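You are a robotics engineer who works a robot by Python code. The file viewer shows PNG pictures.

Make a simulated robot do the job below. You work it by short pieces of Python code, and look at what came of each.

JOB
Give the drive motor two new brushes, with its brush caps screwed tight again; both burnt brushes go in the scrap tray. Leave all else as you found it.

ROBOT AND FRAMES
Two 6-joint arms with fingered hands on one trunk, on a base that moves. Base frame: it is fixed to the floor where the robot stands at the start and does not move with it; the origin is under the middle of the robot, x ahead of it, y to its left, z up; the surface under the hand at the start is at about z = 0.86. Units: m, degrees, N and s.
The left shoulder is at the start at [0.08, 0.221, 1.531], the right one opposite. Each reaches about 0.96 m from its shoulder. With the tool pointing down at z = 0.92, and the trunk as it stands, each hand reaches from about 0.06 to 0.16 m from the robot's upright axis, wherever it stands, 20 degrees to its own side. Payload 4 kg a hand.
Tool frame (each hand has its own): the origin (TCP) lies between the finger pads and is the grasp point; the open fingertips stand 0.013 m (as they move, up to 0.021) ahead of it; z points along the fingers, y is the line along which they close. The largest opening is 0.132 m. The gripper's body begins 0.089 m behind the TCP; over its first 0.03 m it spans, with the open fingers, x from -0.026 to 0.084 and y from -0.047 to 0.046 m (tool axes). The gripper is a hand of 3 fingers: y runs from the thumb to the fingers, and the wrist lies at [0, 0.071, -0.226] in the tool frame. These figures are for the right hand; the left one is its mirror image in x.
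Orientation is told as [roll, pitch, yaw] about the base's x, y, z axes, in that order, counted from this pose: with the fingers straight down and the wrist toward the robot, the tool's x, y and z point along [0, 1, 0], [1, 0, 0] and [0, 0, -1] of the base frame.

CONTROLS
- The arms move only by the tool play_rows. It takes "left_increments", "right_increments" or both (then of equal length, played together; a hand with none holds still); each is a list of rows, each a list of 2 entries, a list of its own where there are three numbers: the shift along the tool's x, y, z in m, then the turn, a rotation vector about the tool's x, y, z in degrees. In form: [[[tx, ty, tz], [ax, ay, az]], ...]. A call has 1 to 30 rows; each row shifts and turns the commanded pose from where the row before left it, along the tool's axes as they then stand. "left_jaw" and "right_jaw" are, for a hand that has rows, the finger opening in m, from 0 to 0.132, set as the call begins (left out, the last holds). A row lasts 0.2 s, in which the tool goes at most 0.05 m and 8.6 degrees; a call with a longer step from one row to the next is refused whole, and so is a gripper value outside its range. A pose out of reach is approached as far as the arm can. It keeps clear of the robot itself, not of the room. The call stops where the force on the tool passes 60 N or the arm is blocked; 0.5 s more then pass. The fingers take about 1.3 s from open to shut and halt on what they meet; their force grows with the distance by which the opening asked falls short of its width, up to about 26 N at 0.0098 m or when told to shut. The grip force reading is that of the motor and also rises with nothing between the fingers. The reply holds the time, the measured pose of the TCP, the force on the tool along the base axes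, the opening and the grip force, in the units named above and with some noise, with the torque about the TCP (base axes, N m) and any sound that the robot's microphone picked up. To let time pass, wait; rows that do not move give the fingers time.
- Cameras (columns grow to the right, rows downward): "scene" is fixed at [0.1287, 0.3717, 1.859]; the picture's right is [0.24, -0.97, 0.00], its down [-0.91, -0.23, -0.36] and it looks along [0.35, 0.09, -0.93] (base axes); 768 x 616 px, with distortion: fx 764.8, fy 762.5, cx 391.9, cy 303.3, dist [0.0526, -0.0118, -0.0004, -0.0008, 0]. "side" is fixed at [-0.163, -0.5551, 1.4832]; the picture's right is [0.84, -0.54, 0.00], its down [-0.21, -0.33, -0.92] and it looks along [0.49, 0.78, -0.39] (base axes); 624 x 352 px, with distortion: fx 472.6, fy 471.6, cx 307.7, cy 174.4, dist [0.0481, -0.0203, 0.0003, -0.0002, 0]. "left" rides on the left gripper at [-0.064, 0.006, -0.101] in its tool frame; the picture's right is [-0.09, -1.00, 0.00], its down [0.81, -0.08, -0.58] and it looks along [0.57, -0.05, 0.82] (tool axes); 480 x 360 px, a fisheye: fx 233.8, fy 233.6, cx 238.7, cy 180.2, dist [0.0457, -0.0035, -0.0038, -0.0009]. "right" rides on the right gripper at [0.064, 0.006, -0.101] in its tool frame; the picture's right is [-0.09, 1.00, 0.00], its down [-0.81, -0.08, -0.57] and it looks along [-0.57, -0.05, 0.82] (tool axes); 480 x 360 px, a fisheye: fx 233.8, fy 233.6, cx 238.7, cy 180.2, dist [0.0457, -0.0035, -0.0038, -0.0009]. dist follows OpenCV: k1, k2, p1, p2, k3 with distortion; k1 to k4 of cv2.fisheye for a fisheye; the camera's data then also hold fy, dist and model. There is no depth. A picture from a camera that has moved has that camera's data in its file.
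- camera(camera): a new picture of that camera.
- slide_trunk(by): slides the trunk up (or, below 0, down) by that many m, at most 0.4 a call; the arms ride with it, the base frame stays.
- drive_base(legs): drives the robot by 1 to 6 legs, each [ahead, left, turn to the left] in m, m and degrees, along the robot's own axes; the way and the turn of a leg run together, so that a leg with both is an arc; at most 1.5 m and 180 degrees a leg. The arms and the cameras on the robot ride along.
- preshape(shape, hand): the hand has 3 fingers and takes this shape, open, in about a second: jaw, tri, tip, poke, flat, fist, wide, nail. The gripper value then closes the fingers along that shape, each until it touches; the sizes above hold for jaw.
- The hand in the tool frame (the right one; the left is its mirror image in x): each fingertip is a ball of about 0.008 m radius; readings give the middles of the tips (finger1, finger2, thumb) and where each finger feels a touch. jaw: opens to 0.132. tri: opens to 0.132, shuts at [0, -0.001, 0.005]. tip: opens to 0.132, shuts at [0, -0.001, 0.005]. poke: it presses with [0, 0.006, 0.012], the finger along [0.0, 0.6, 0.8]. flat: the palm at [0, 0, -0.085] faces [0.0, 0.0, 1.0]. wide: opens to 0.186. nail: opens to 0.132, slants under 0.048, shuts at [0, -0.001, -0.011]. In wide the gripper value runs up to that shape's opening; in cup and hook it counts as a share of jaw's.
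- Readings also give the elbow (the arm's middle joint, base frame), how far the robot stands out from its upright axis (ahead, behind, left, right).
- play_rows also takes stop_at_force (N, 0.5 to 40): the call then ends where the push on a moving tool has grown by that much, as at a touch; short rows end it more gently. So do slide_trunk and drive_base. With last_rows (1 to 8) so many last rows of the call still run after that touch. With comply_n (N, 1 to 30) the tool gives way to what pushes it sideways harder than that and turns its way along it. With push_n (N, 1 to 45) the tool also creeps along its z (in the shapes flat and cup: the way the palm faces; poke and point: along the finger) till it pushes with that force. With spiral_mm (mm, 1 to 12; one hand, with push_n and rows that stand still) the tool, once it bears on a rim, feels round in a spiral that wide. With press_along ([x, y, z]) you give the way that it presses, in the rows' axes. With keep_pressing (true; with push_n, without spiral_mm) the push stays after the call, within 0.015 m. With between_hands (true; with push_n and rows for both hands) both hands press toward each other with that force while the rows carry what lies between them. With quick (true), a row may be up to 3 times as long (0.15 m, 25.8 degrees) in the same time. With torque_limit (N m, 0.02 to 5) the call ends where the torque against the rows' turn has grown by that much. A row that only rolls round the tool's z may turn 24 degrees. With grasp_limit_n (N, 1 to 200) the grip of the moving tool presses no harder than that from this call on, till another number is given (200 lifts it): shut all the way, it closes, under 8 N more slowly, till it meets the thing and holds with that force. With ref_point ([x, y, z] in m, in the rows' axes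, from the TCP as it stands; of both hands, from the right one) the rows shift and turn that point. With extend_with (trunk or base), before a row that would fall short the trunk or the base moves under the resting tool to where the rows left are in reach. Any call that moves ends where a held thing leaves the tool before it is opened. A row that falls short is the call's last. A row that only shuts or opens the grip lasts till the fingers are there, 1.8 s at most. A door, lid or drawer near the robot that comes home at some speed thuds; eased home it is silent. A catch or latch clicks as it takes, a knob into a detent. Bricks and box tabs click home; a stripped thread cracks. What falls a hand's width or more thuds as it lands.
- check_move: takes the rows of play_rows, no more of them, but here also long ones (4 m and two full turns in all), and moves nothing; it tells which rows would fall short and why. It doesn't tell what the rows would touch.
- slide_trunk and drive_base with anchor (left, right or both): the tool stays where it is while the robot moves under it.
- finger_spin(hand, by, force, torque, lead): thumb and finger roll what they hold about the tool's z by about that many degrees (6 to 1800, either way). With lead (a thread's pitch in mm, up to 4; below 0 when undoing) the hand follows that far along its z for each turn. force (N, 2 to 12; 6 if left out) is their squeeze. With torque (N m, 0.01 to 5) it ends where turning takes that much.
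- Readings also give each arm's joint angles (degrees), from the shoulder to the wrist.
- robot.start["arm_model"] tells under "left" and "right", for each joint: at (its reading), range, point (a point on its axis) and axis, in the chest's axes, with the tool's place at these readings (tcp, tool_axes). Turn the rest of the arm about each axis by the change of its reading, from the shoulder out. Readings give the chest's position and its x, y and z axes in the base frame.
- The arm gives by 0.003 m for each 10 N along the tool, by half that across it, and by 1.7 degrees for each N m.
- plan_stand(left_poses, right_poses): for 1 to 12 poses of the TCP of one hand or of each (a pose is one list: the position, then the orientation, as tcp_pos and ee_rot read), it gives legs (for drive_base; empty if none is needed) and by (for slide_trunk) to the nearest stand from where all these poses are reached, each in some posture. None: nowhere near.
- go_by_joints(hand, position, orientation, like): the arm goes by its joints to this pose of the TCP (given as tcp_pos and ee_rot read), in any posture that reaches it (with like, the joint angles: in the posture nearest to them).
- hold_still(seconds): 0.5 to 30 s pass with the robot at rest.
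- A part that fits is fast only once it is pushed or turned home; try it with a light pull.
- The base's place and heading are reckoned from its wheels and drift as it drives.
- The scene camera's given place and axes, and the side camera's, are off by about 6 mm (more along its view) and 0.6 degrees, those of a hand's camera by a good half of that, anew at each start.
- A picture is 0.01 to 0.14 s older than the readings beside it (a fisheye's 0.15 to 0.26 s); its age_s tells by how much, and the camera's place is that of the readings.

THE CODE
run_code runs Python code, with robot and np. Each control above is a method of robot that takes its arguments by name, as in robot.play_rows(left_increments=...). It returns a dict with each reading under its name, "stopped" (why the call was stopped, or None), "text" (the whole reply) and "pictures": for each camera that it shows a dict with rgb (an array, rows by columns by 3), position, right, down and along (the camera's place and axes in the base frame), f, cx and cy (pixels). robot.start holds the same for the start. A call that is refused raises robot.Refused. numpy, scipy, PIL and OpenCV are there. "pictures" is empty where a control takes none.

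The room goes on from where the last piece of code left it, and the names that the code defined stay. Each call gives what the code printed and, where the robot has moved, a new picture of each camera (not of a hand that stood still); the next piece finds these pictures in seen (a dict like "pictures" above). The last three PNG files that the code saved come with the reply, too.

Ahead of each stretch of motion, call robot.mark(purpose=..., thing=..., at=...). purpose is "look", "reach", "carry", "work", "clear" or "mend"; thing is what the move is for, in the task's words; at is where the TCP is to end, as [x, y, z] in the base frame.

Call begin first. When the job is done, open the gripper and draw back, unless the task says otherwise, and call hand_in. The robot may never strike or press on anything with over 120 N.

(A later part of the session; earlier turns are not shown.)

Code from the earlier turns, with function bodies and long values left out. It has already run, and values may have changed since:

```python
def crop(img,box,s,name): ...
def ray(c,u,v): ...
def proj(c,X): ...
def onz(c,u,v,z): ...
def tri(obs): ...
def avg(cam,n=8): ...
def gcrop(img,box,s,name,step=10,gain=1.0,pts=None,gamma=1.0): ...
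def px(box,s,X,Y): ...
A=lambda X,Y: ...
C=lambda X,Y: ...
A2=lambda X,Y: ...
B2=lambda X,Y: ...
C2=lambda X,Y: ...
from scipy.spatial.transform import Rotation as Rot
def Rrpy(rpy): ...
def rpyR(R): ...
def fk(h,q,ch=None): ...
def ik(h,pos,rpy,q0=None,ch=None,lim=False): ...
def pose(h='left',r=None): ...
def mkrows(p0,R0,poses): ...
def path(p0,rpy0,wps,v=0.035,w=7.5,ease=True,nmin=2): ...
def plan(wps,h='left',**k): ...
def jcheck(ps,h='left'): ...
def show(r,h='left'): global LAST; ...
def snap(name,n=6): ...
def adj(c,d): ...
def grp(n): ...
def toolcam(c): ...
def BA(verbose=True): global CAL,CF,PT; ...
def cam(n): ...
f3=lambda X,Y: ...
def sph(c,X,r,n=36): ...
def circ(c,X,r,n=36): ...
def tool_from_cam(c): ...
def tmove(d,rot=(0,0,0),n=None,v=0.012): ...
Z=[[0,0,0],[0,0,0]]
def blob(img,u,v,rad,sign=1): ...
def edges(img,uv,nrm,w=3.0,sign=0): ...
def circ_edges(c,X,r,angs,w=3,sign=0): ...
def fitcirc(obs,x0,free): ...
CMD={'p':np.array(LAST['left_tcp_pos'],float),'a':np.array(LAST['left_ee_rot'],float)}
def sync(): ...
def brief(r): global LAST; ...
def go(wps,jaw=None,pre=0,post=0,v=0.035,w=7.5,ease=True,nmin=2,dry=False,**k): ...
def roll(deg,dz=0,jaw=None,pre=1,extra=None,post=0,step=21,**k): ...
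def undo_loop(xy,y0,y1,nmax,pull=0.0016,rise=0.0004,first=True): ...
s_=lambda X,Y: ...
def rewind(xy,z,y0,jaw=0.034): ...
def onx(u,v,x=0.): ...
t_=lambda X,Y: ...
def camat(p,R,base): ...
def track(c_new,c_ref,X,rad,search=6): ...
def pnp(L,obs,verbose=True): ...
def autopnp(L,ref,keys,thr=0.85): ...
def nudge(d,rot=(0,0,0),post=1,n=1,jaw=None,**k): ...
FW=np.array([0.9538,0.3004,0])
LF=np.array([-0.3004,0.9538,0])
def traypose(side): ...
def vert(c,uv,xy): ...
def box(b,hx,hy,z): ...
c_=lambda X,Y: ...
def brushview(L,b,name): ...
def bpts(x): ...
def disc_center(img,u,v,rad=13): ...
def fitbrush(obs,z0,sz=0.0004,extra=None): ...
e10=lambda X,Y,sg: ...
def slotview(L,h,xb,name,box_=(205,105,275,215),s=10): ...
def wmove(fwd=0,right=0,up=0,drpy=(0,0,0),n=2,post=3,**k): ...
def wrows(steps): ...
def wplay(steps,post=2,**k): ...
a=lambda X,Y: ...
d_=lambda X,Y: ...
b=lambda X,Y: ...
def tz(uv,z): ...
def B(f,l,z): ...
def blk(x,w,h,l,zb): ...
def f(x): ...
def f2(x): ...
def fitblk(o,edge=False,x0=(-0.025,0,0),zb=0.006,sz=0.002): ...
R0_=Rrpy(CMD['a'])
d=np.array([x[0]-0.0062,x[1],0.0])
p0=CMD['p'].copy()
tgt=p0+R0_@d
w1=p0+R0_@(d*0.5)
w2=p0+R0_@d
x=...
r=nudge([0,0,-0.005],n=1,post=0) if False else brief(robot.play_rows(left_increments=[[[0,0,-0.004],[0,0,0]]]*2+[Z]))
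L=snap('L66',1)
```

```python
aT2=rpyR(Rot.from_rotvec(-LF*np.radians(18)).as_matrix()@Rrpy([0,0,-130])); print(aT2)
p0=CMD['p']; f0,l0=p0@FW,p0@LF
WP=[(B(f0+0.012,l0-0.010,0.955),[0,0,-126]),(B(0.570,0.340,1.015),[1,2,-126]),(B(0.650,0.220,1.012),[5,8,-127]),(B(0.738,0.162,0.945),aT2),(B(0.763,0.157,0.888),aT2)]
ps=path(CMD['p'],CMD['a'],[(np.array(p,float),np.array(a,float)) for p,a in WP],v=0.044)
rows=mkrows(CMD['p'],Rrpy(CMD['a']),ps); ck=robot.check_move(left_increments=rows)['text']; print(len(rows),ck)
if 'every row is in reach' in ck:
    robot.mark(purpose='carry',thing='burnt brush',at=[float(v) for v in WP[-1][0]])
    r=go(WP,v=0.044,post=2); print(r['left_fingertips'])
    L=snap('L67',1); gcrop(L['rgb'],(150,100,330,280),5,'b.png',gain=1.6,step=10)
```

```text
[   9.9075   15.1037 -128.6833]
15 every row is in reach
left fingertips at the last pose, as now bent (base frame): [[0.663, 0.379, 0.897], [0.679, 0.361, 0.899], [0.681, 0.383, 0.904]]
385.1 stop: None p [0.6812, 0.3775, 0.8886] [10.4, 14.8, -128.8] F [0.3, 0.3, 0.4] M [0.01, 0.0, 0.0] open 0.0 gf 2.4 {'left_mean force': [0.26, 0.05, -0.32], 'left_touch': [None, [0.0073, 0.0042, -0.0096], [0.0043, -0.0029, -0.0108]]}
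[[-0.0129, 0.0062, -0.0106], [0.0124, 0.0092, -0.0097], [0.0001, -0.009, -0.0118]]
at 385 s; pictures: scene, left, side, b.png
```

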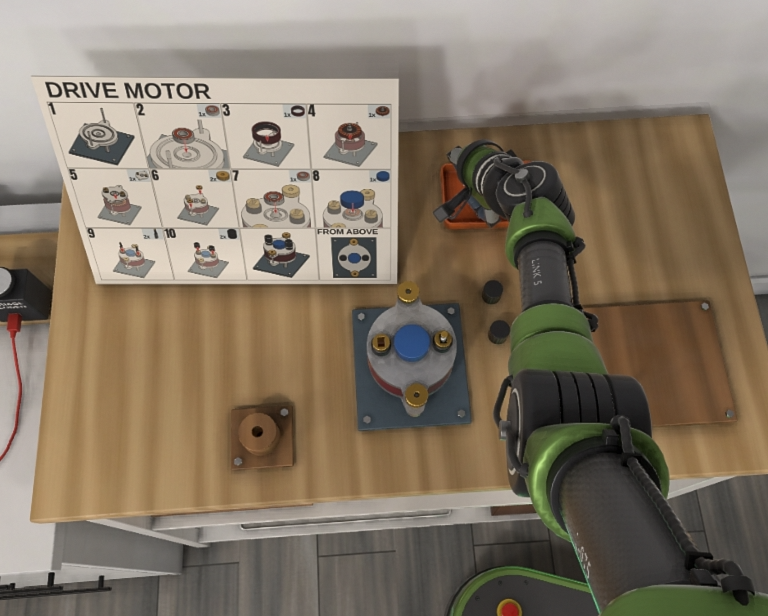

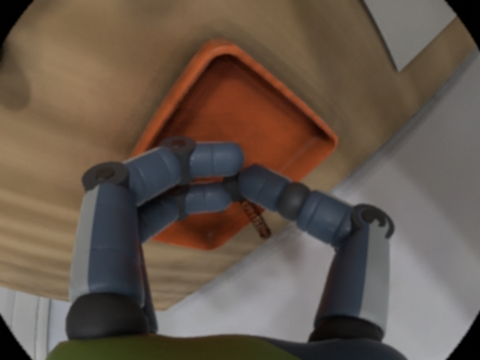

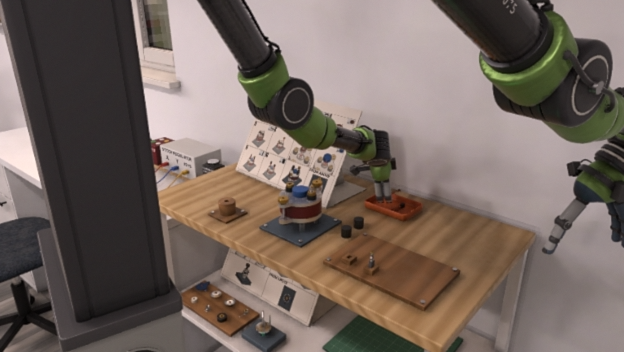

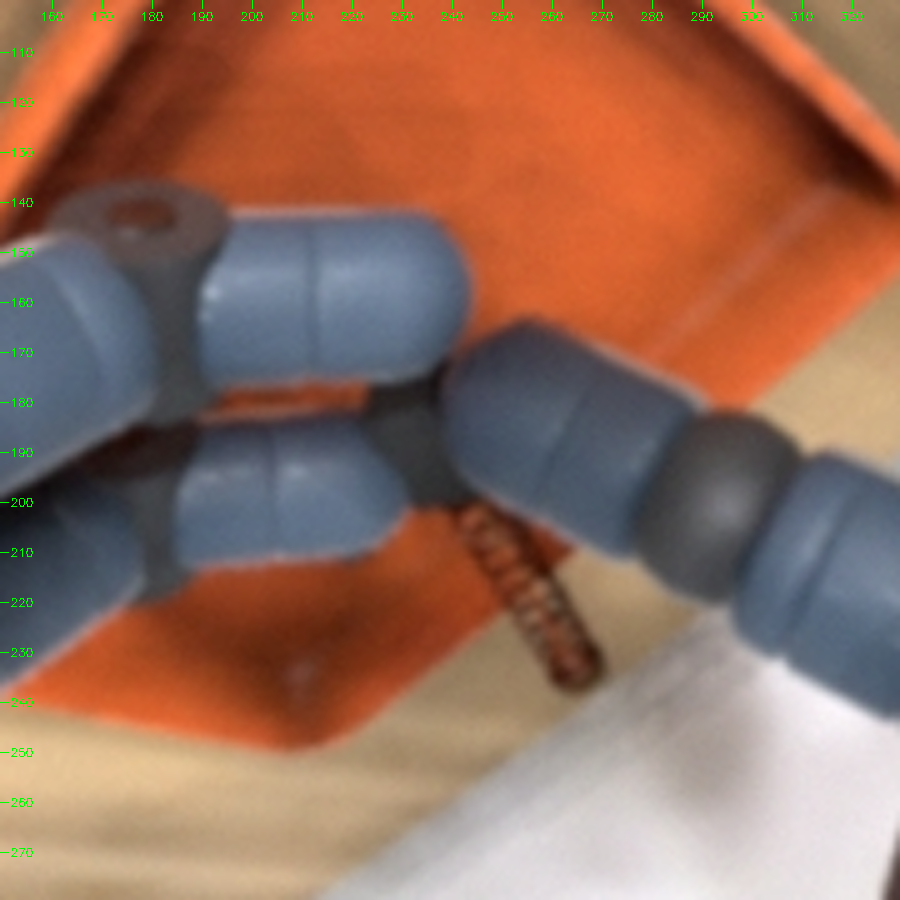

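```python
p,R=pose(); print('block',B(0,0,0)+np.array([(p+R@[0.006,0,-0.007])@FW,(p+R@[0.006,0,-0.007])@LF,(p+R@[0.006,0,-0.007])[2]]),'disc',[(p+R@[0.042,-0.021,-0.005])@FW,(p+R@[0.042,-0.021,-0.005])@LF,(p+R@[0.042,-0.021,-0.005])[2]])
r=wplay([(-1,0,-3.5),(-1,0,-3.5)],post=0,stop_at_force=3)
if r['stopped']: sync()
robot.mark(purpose='clear',thing='burnt brush',at=[float(v) for v in CMD['p']+[0,0,0.03]])
r=brief(robot.play_rows(left_increments=[Z,Z]+wrows([(0,0,6),(-3,0,14),(-5,0,16)]),left_jaw=0.016)); CMD['p']=CMD['p']+B(-0.008,0,0.036)
L=snap('L68',3); gcrop(L['rgb'],(130,40,350,260),4,'b.png',gain=1.6,step=10)
```

```text
block [0.764  0.1504 0.8963] disc [np.float64(0.7997915440349932), np.float64(0.1313153829360202), np.float64(0.9060493259605872)]
386.4 stop: None p [0.679, 0.3768, 0.8824] [10.4, 14.8, -128.8] F [0.7, 0.2, -0.8] M [0.0, -0.04, 0.0] open 0.0 gf 2.8 {'left_touch': [None, [0.0072, 0.004, -0.0097], [0.0044, -0.0027, -0.0109]]}
388.9 stop: None p [0.6689, 0.3746, 0.9212] [10.4, 14.8, -128.8] F [-0.5, -0.2, 0.1] M [0.02, 0.0, 0.01] open 0.0158 gf 0.0 {}
at 389 s; pictures: scene, left, side, b.png
```

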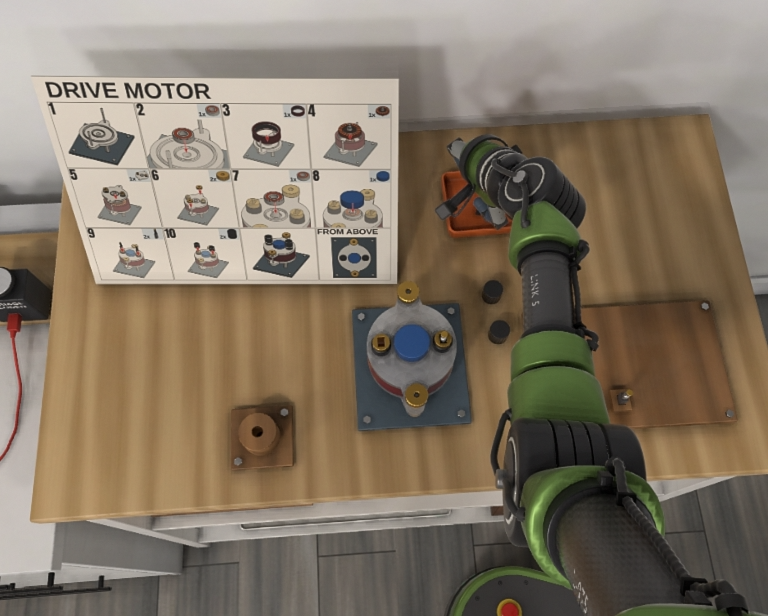

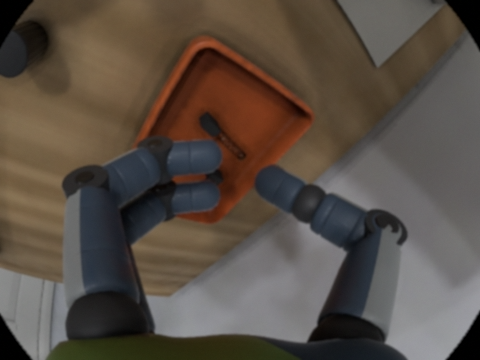

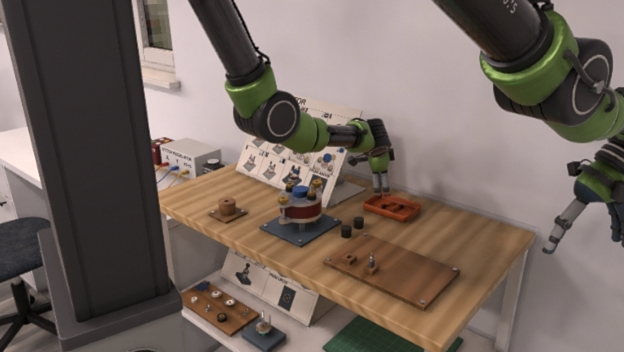

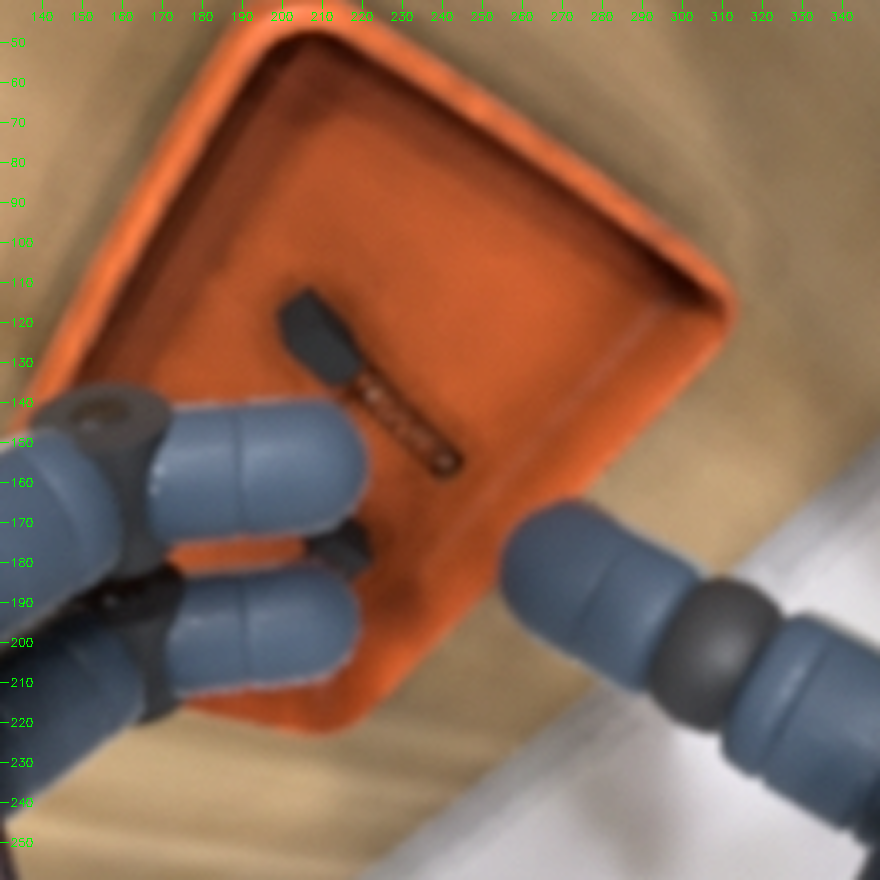

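```python
b2=PT['br2'].copy(); aB=[0,0,-72.5]; RB=Rrpy(aB)
hov=np.r_[b2[:2],0.944]-RB@np.array([0.001,0.0022,0])
WP=[(B(0.70,0.125,0.955),[7,9,-117]),(B(0.56,0.045,0.958),[1,1,-88]),(hov,aB)]
ps=path(CMD['p'],CMD['a'],[(np.array(p,float),np.array(a,float)) for p,a in WP],v=0.042); jcheck(ps[::3]+ps[-1:])
ck=robot.check_move(left_increments=mkrows(CMD['p'],Rrpy(CMD['a']),ps))['text']; print(len(ps),ck)
if 'every row is in reach' in ck:
    robot.mark(purpose='reach',thing='new brush',at=[float(hov[0]),float(hov[1]),0.8985])
    r=go(WP,v=0.042)
    r=brief(robot.preshape(shape='tip',hand='left'))
    L=snap('L69',6); brushview(L,b2,'b.png')
```

```text
[0.6638 0.3676 0.9264] [   9.   14. -127.] [   8.7   19.3    0.    58.   -48.6  -39.6 -104.8] 0.0
[0.6009 0.2965 0.9566] [   5.    6. -109.] [ -0.5  14.4   0.   73.1 -44.3 -71.5 -98. ] 0.0
[0.522  0.2125 0.958 ] [  1.   1. -88.] [-10.4  10.1   0.   80.5 -40.6 -97.6 -80.5] 0.0
[0.439  0.1412 0.9464] [  0.   0. -74.] [ -21.1    3.5    0.    86.9  -34.  -113.1  -60.2] 0.0
[0.4277 0.1324 0.944 ] [  0.   0. -72.] [ -22.7    2.7    0.    87.5  -32.7 -114.7  -57.2] 0.0
11 every row is in reach
left fingertips at the last pose, as now bent (base frame): [[0.417, 0.114, 0.956], [0.44, 0.121, 0.956], [0.419, 0.149, 0.957]]
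392.1 stop: None p [0.4249, 0.1305, 0.9478] [0.3, -0.2, -72.8] F [-0.7, 0.8, -0.3] M [0.01, 0.0, 0.0] open 0.0158 gf 0.0 {}
393.0 stop: None p [0.4249, 0.1293, 0.9467] [0.3, -0.2, -72.8] F [0.4, 0.3, 0.0] M [0.03, -0.01, 0.01] open 0.1312 gf 0.1 {}
pnp [0.4248 0.1301 0.9457] [  0.2   -0.39 -72.82] read [0.4249 0.1293 0.9467] res {'bNL': [0.5, -0.1], 'bNR': [-0.0, 0.1], 'bFL': [-0.2, -0.1], 'mNR': [-0.3, 0.1]}
block top in tool [0.0043 0.0005 0.0487] socket [0.0042 0.0004 0.0642]
at 393 s; pictures: scene, left, side, b.png
```

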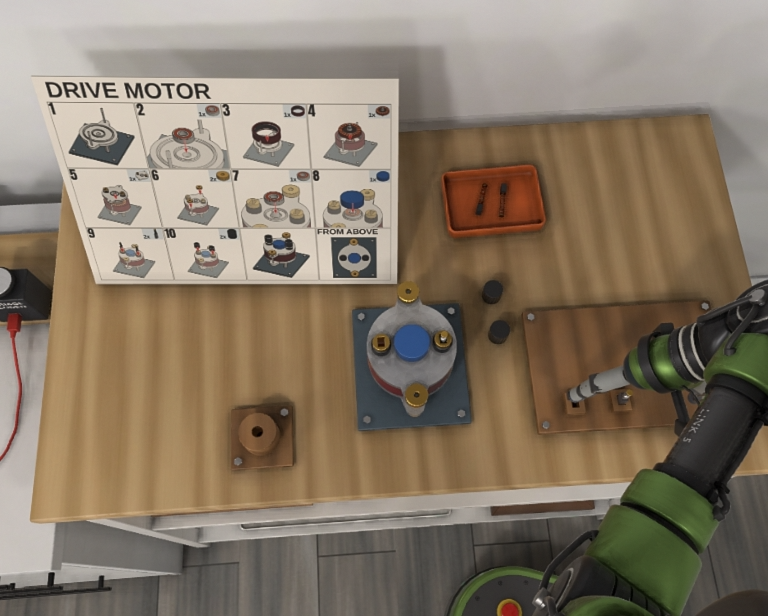

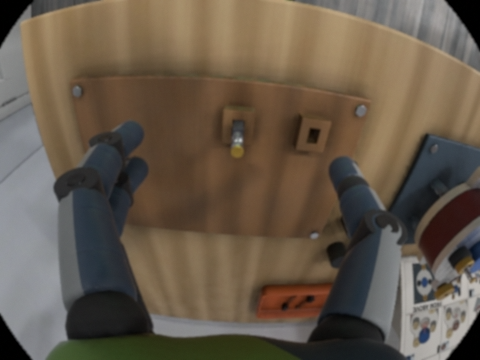

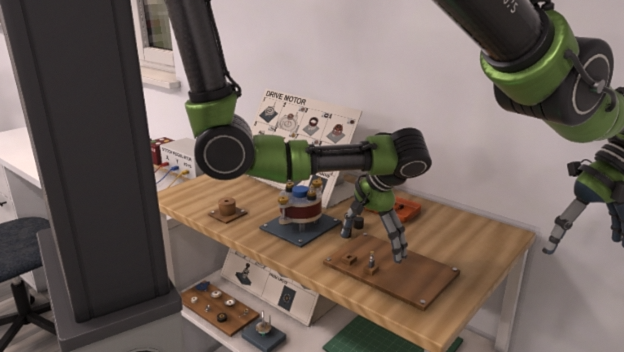

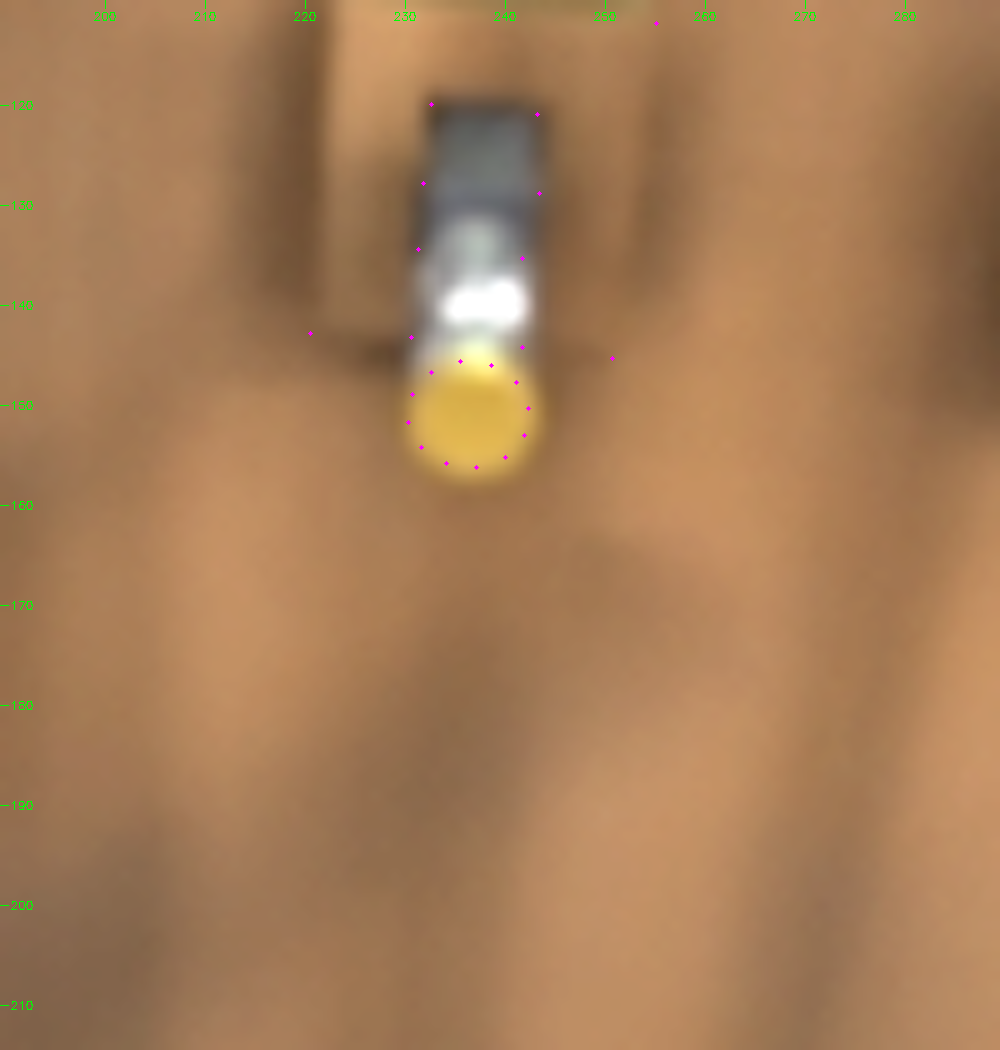

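```python
PT['br2']=PT['br2']+0.0003*LF; b2=PT['br2'].copy()
want=np.r_[b2[:2],0.9005]-RB@np.array([0.001,0.002,0])
off=L['p']-CMD['p']; print(off)
tgt=want-0.7*off
r=go([(np.r_[tgt[:2],0.925],[-0.1,0.2,-72.3]),(tgt,[-0.1,0.2,-72.3])],v=0.011,jaw=0.016,pre=1,post=3); print(r['left_fingertips'])
L=snap('L70',6); brushview(L,b2,'b.png')
```

```text
[-0.0028 -0.0023  0.0017]
397.2 stop: None p [0.4256, 0.1341, 0.9031] [0.3, -0.2, -72.8] F [0.2, 0.2, -0.3] M [-0.02, 0.0, -0.01] open 0.0163 gf 0.0 {'left_mean force': [0.24, 0.07, -0.03]}
[[-0.0134, 0.0154, 0.0046], [0.0114, 0.0161, 0.0044], [-0.0002, -0.0178, 0.0043]]
pnp [0.4257 0.1334 0.9016] [  0.26  -0.42 -72.85] read [0.4256 0.1341 0.9031] res {'bNL': [0.1, 0.2], 'bNR': [-0.0, -0.1], 'mNR': [-0.1, -0.2]}
block top in tool [0.0025 0.0034 0.0046] socket [0.0025 0.0033 0.0201]
at 397 s; pictures: scene, left, side, b.png
```

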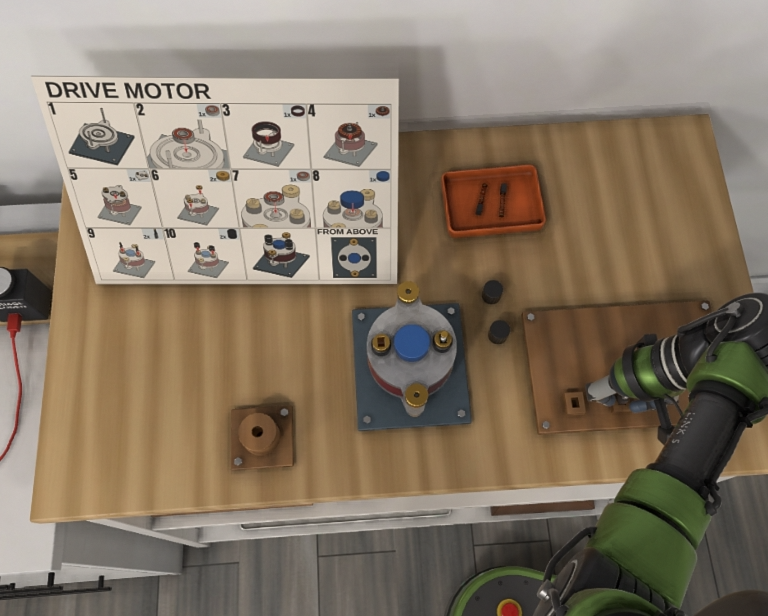

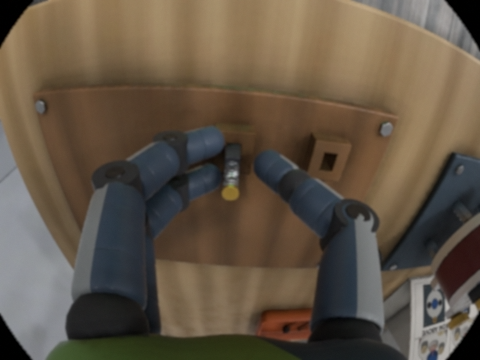

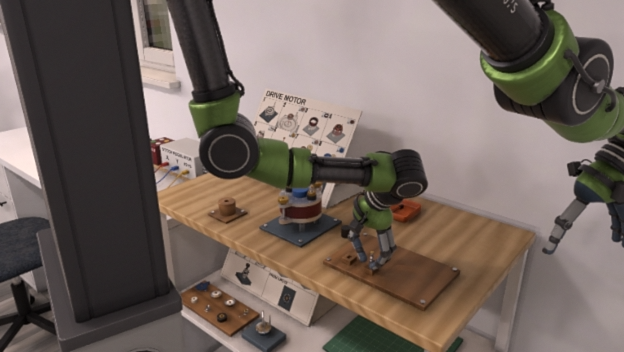

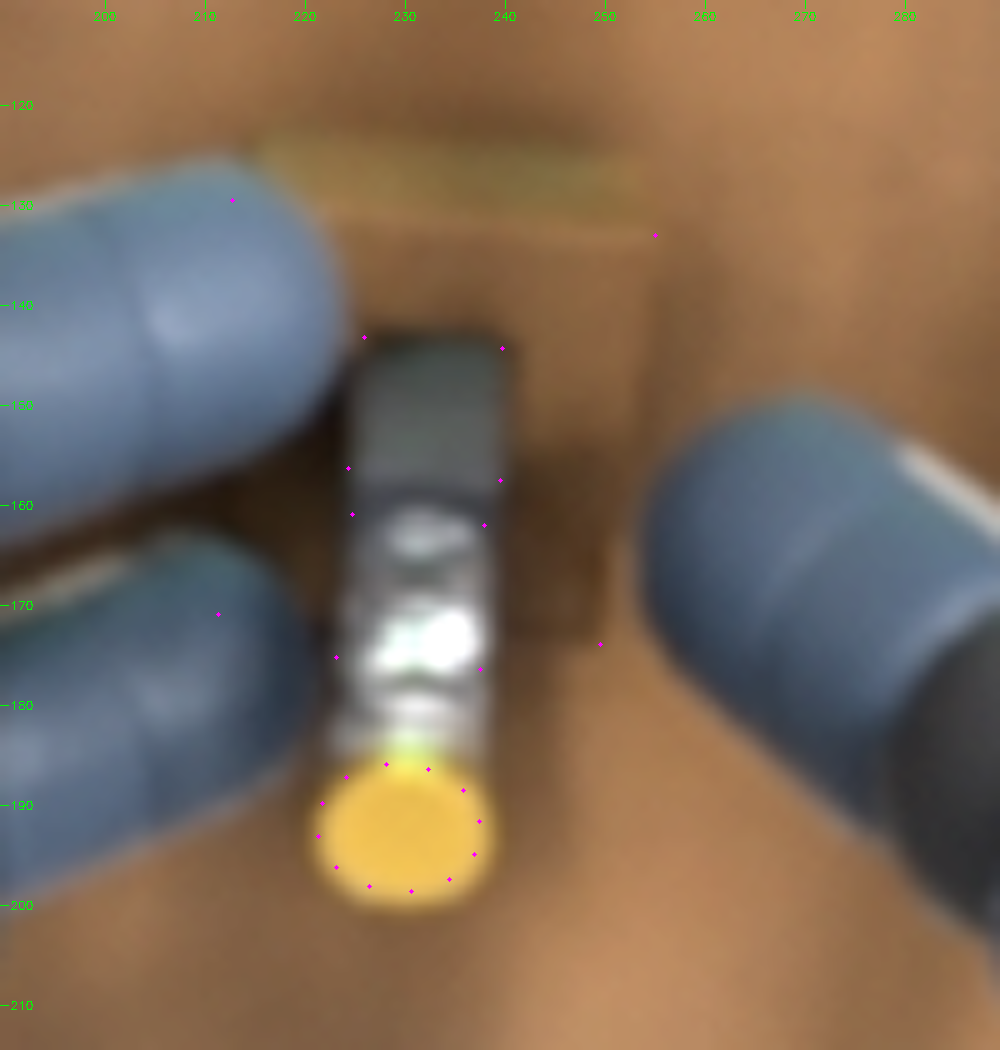

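```python
r=nudge([0.0019,0.0013,0.0033],post=3)
L=snap('L71',5); brushview(L,b2,'a.png')
bt=L['R'].T@(np.r_[b2[:2],0.897]-L['p'])
if abs(bt[0]-0.0005)<0.0013 and abs(bt[1]-0.002)<0.0011 and bt[2]<0.0024:
    r=brief(robot.play_rows(left_increments=[Z]*3,left_jaw=0.0,grasp_limit_n=4)); print(r['left_fingertips'])
    L=snap('L72',4); brushview(L,b2,'b.png')
```

```text
398.1 stop: None p [0.4287, 0.1326, 0.8986] [0.3, -0.2, -72.8] F [-0.4, -0.7, 0.1] M [0.04, 0.0, -0.02] open 0.0163 gf 0.2 {'left_mean force': [0.25, 0.11, -0.28]}
pnp [0.4276 0.1332 0.898 ] [  0.24  -0.5  -72.87] read [0.4287 0.1326 0.8986] res {'bNL': [0.1, 0.1], 'bNR': [-0.1, -0.0], 'mNR': [-0.2, -0.2]}
block top in tool [0.0008 0.0027 0.0011] socket [0.0008 0.0026 0.0165]
399.5 stop: None p [0.4285, 0.1329, 0.8986] [0.3, -0.2, -72.7] F [-0.6, 1.5, 0.3] M [0.01, 0.0, 0.03] open 0.0047 gf 3.9 {'left_mean force': [-0.02, 0.41, 0.49], 'left_touch': [[-0.012, 0.0151, 0.0148], None, [0.0026, -0.0085, 0.0141]]}
[[-0.0114, 0.0165, 0.0064], [0.012, 0.0104, 0.0036], [-0.0006, -0.0095, 0.0037]]
pnp [0.4274 0.1334 0.898 ] [  0.24  -0.45 -72.83] read [0.4285 0.1329 0.8986] res {'bNL': [0.1, 0.2], 'bNR': [-0.1, -0.1], 'mNR': [-0.2, -0.2]}
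block top in tool [0.001 0.003 0.001] socket [0.0009 0.0029 0.0165]
at 400 s; pictures: scene, left, side, a.png, b.png
```

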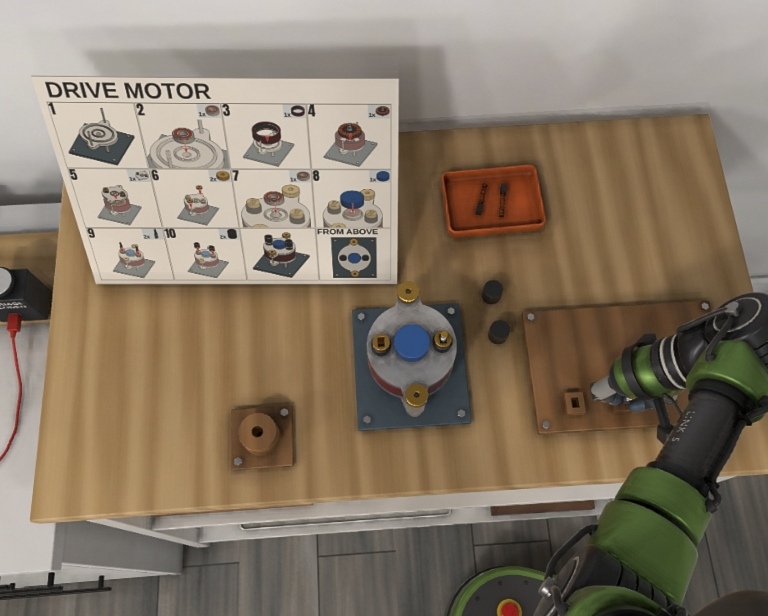

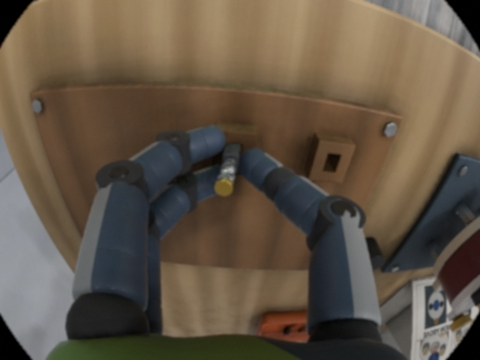

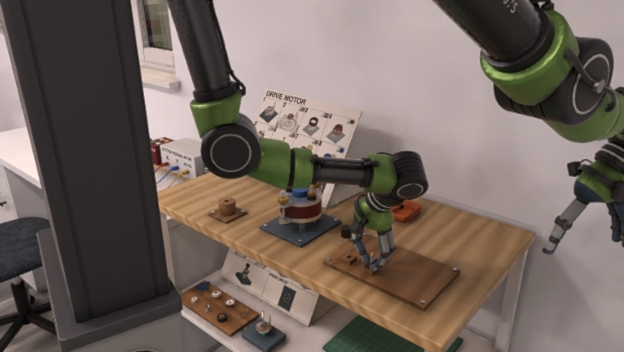

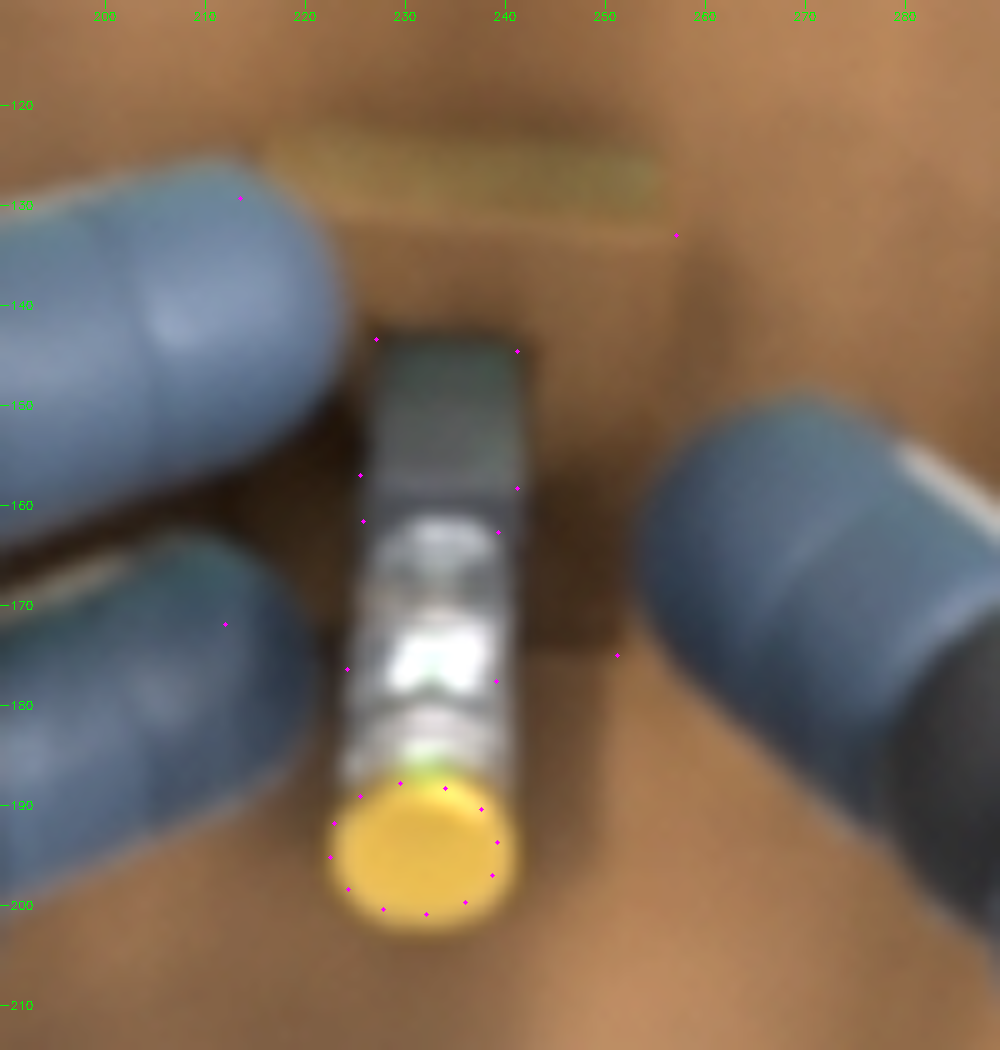

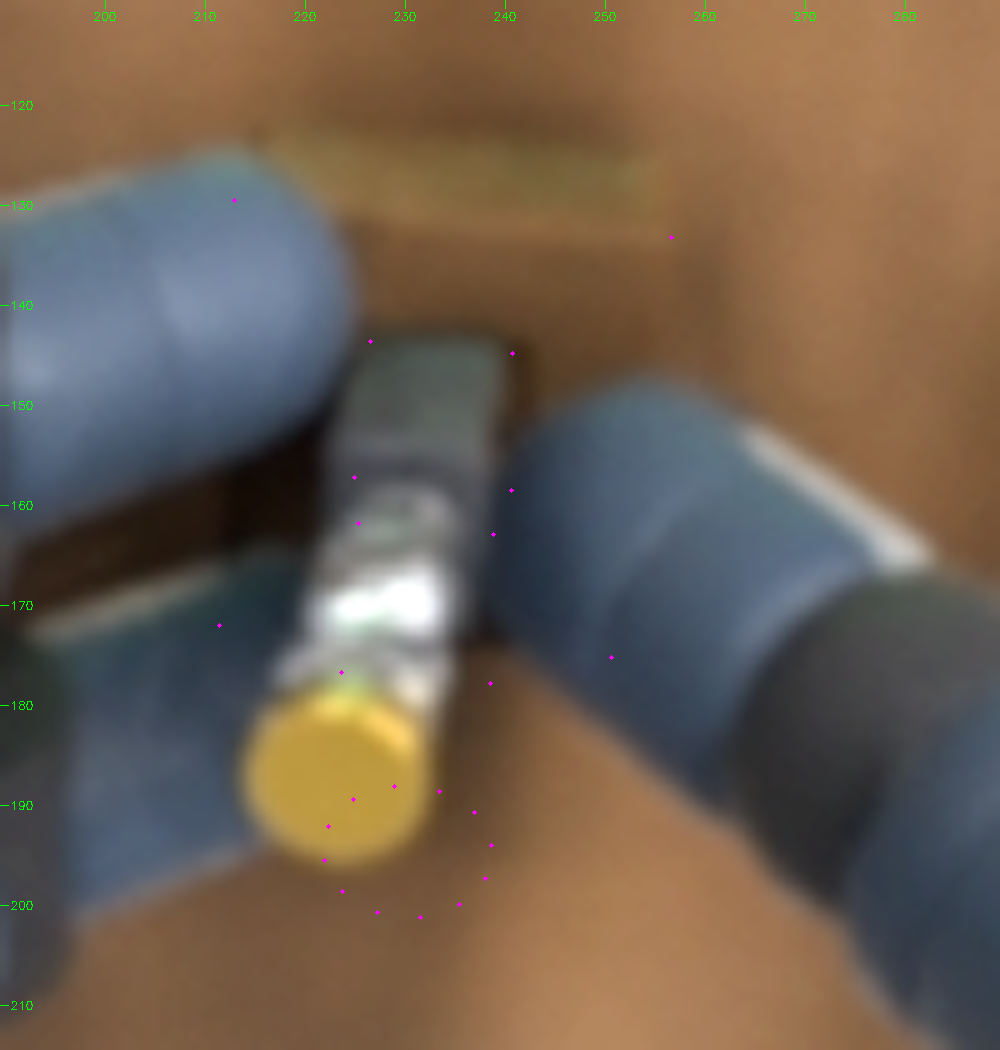

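```python
r=nudge([0,0.0003,-0.0014],post=4); print(r['left_fingertips'])
L=snap('L73',4); brushview(L,b2,'b.png')
```

```text
400.6 stop: None p [0.4276, 0.1336, 0.8999] [0.3, -0.2, -72.8] F [-0.9, 1.0, -0.1] M [0.0, -0.02, -0.01] open 0.0037 gf 3.7 {'left_mean force': [-0.15, 1.02, -0.94], 'left_touch': [[-0.0089, 0.0083, 0.004], None, [0.0002, -0.0004, 0.0048]]}
[[-0.0119, 0.0132, 0.0049], [0.0115, 0.0103, 0.0052], [0.0001, -0.0084, 0.0036]]
pnp [0.4275 0.1322 0.8991] [  0.26  -0.42 -72.88] read [0.4276 0.1336 0.8999] res {'bNL': [0.1, 0.1], 'bNR': [-0.1, -0.0], 'mNR': [-0.2, -0.1]}
block top in tool [0.0012 0.0018 0.0022] socket [0.0011 0.0017 0.0177]
at 401 s; pictures: scene, side, b.png
```

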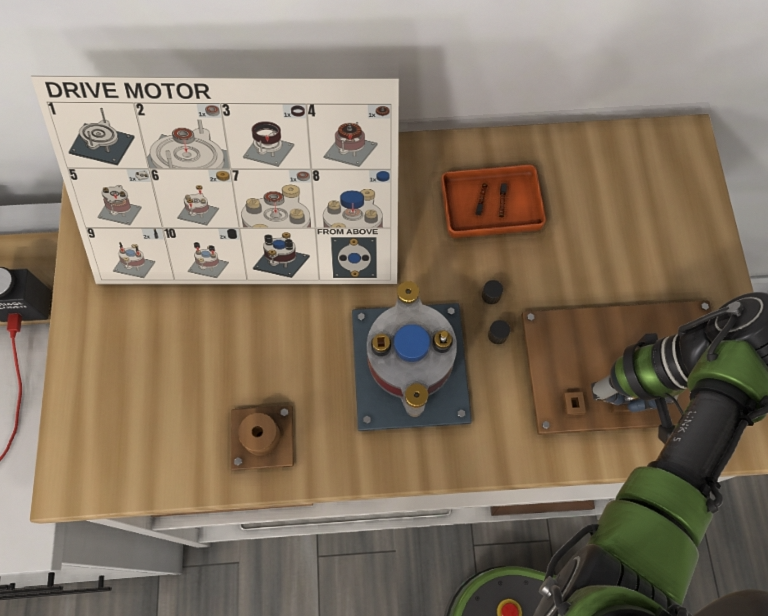

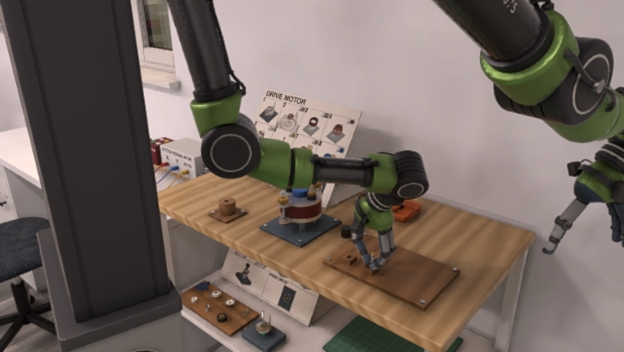

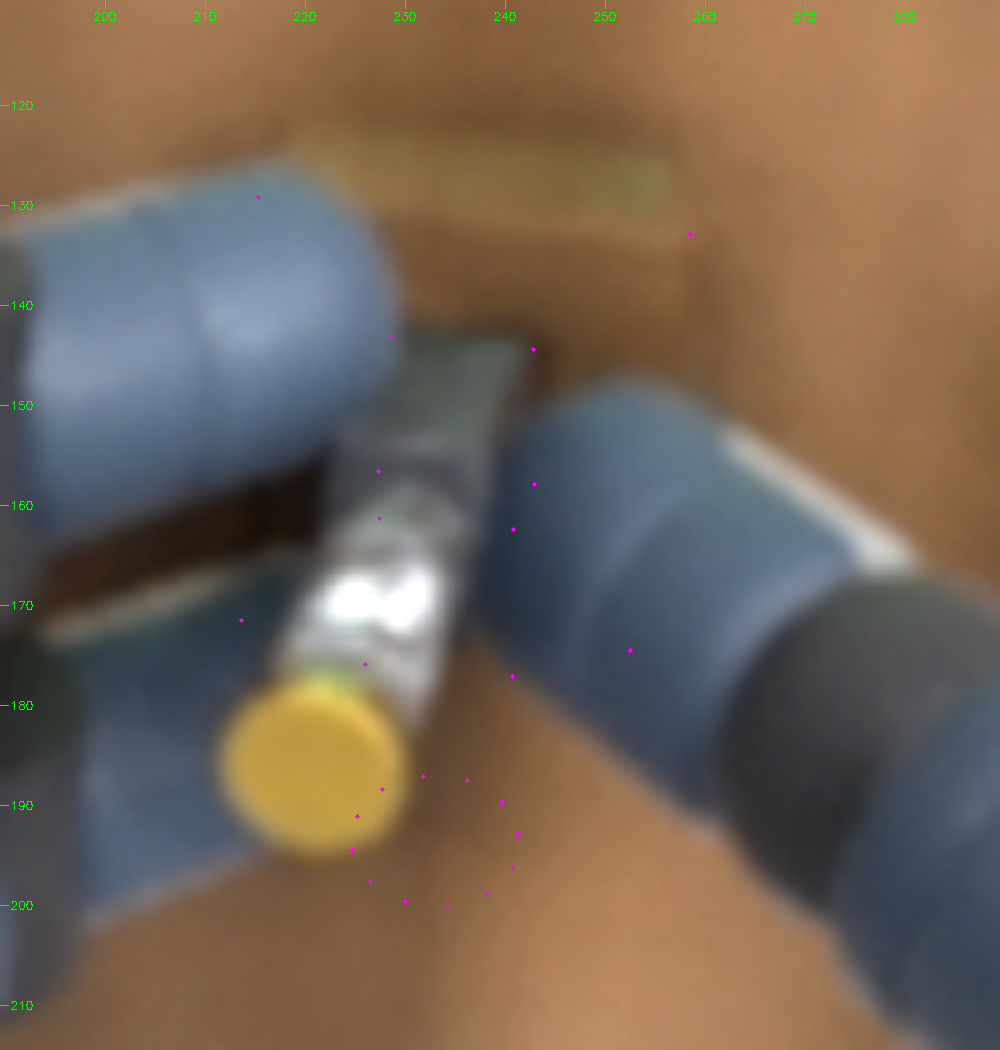

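```python
robot.mark(purpose='mend',thing='new brush',at=[float(v) for v in CMD['p']])
r=nudge([0.0003,-0.0004,0.0],post=3,jaw=0.014); print(r['left_fingertips'])
L=snap('L74',4); brushview(L,b2,'b.png')
```

```text
402.2 stop: None p [0.4286, 0.1333, 0.8998] [0.3, -0.2, -72.8] F [-0.3, -0.8, -0.4] M [0.01, -0.01, 0.02] open 0.0139 gf 0.0 {'left_mean force': [0.16, -0.12, 0.09]}
[[-0.0121, 0.0154, 0.0053], [0.0129, 0.0147, 0.004], [-0.0007, -0.0156, 0.0037]]
pnp [0.4282 0.1335 0.899 ] [  0.25  -0.42 -72.88] read [0.4286 0.1333 0.8998] res {'bNL': [0.1, 0.3], 'bNR': [-0.1, -0.1], 'mNR': [-0.1, -0.3]}
block top in tool [0.0002 0.0028 0.0021] socket [0.0001 0.0027 0.0176]
at 402 s; pictures: scene, left, side, b.png
```

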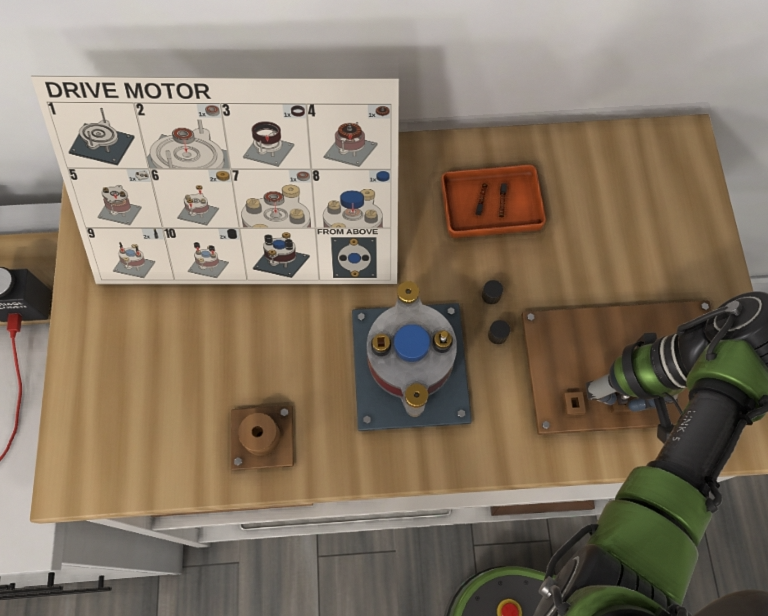

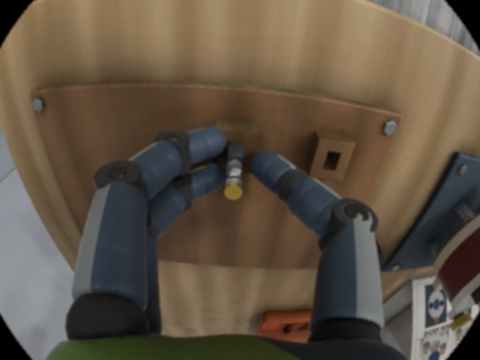

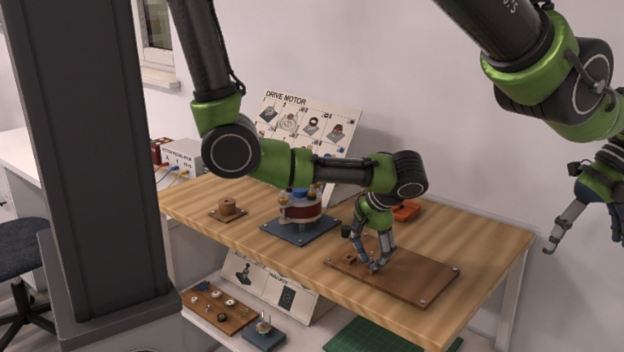

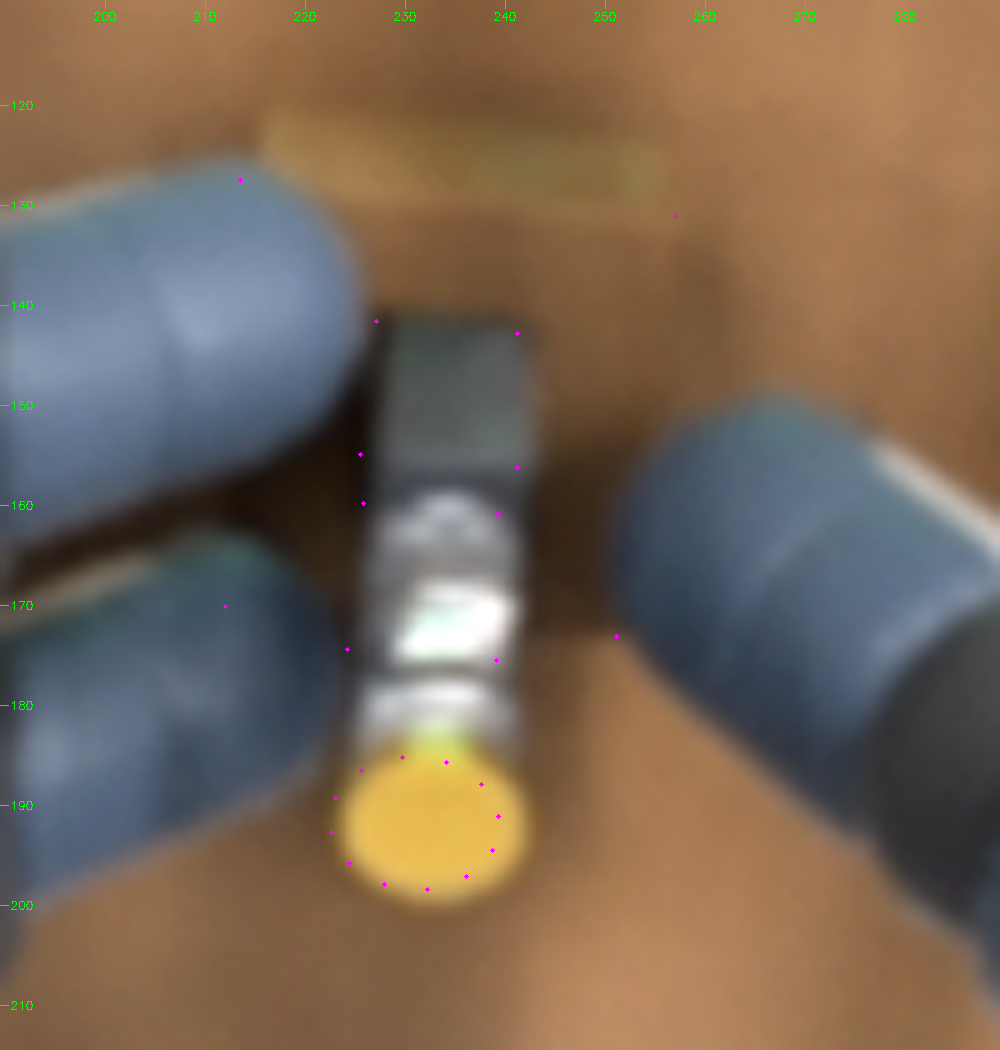

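```python
r=brief(robot.play_rows(left_increments=[Z]*3,left_jaw=0.0,grasp_limit_n=4)); print(r['left_fingertips'])
L=snap('L75',4); brushview(L,b2,'b.png')
```

```text
403.8 stop: None p [0.4284, 0.1332, 0.9001] [0.3, -0.2, -72.8] F [0.2, 0.0, 0.4] M [-0.01, 0.02, 0.01] open 0.0001 gf 3.4 {'left_mean force': [0.12, -0.17, 0.15], 'left_touch': [[-0.0067, 0.0059, 0.0059], [0.0045, 0.0044, 0.005], [-0.0005, -0.001, 0.0039]]}
[[-0.0119, 0.0102, 0.0059], [0.012, 0.0057, 0.0049], [-0.0001, -0.009, 0.0033]]
pnp [0.4282 0.1334 0.8992] [  0.26  -0.4  -72.88] read [0.4284 0.1332 0.9001] res {'bNL': [0.1, 0.2], 'bNR': [-0.0, -0.1], 'mNR': [-0.1, -0.2]}
block top in tool [0.0002 0.0027 0.0023] socket [0.0001 0.0026 0.0178]
at 404 s; pictures: scene, left, side, b.png
```

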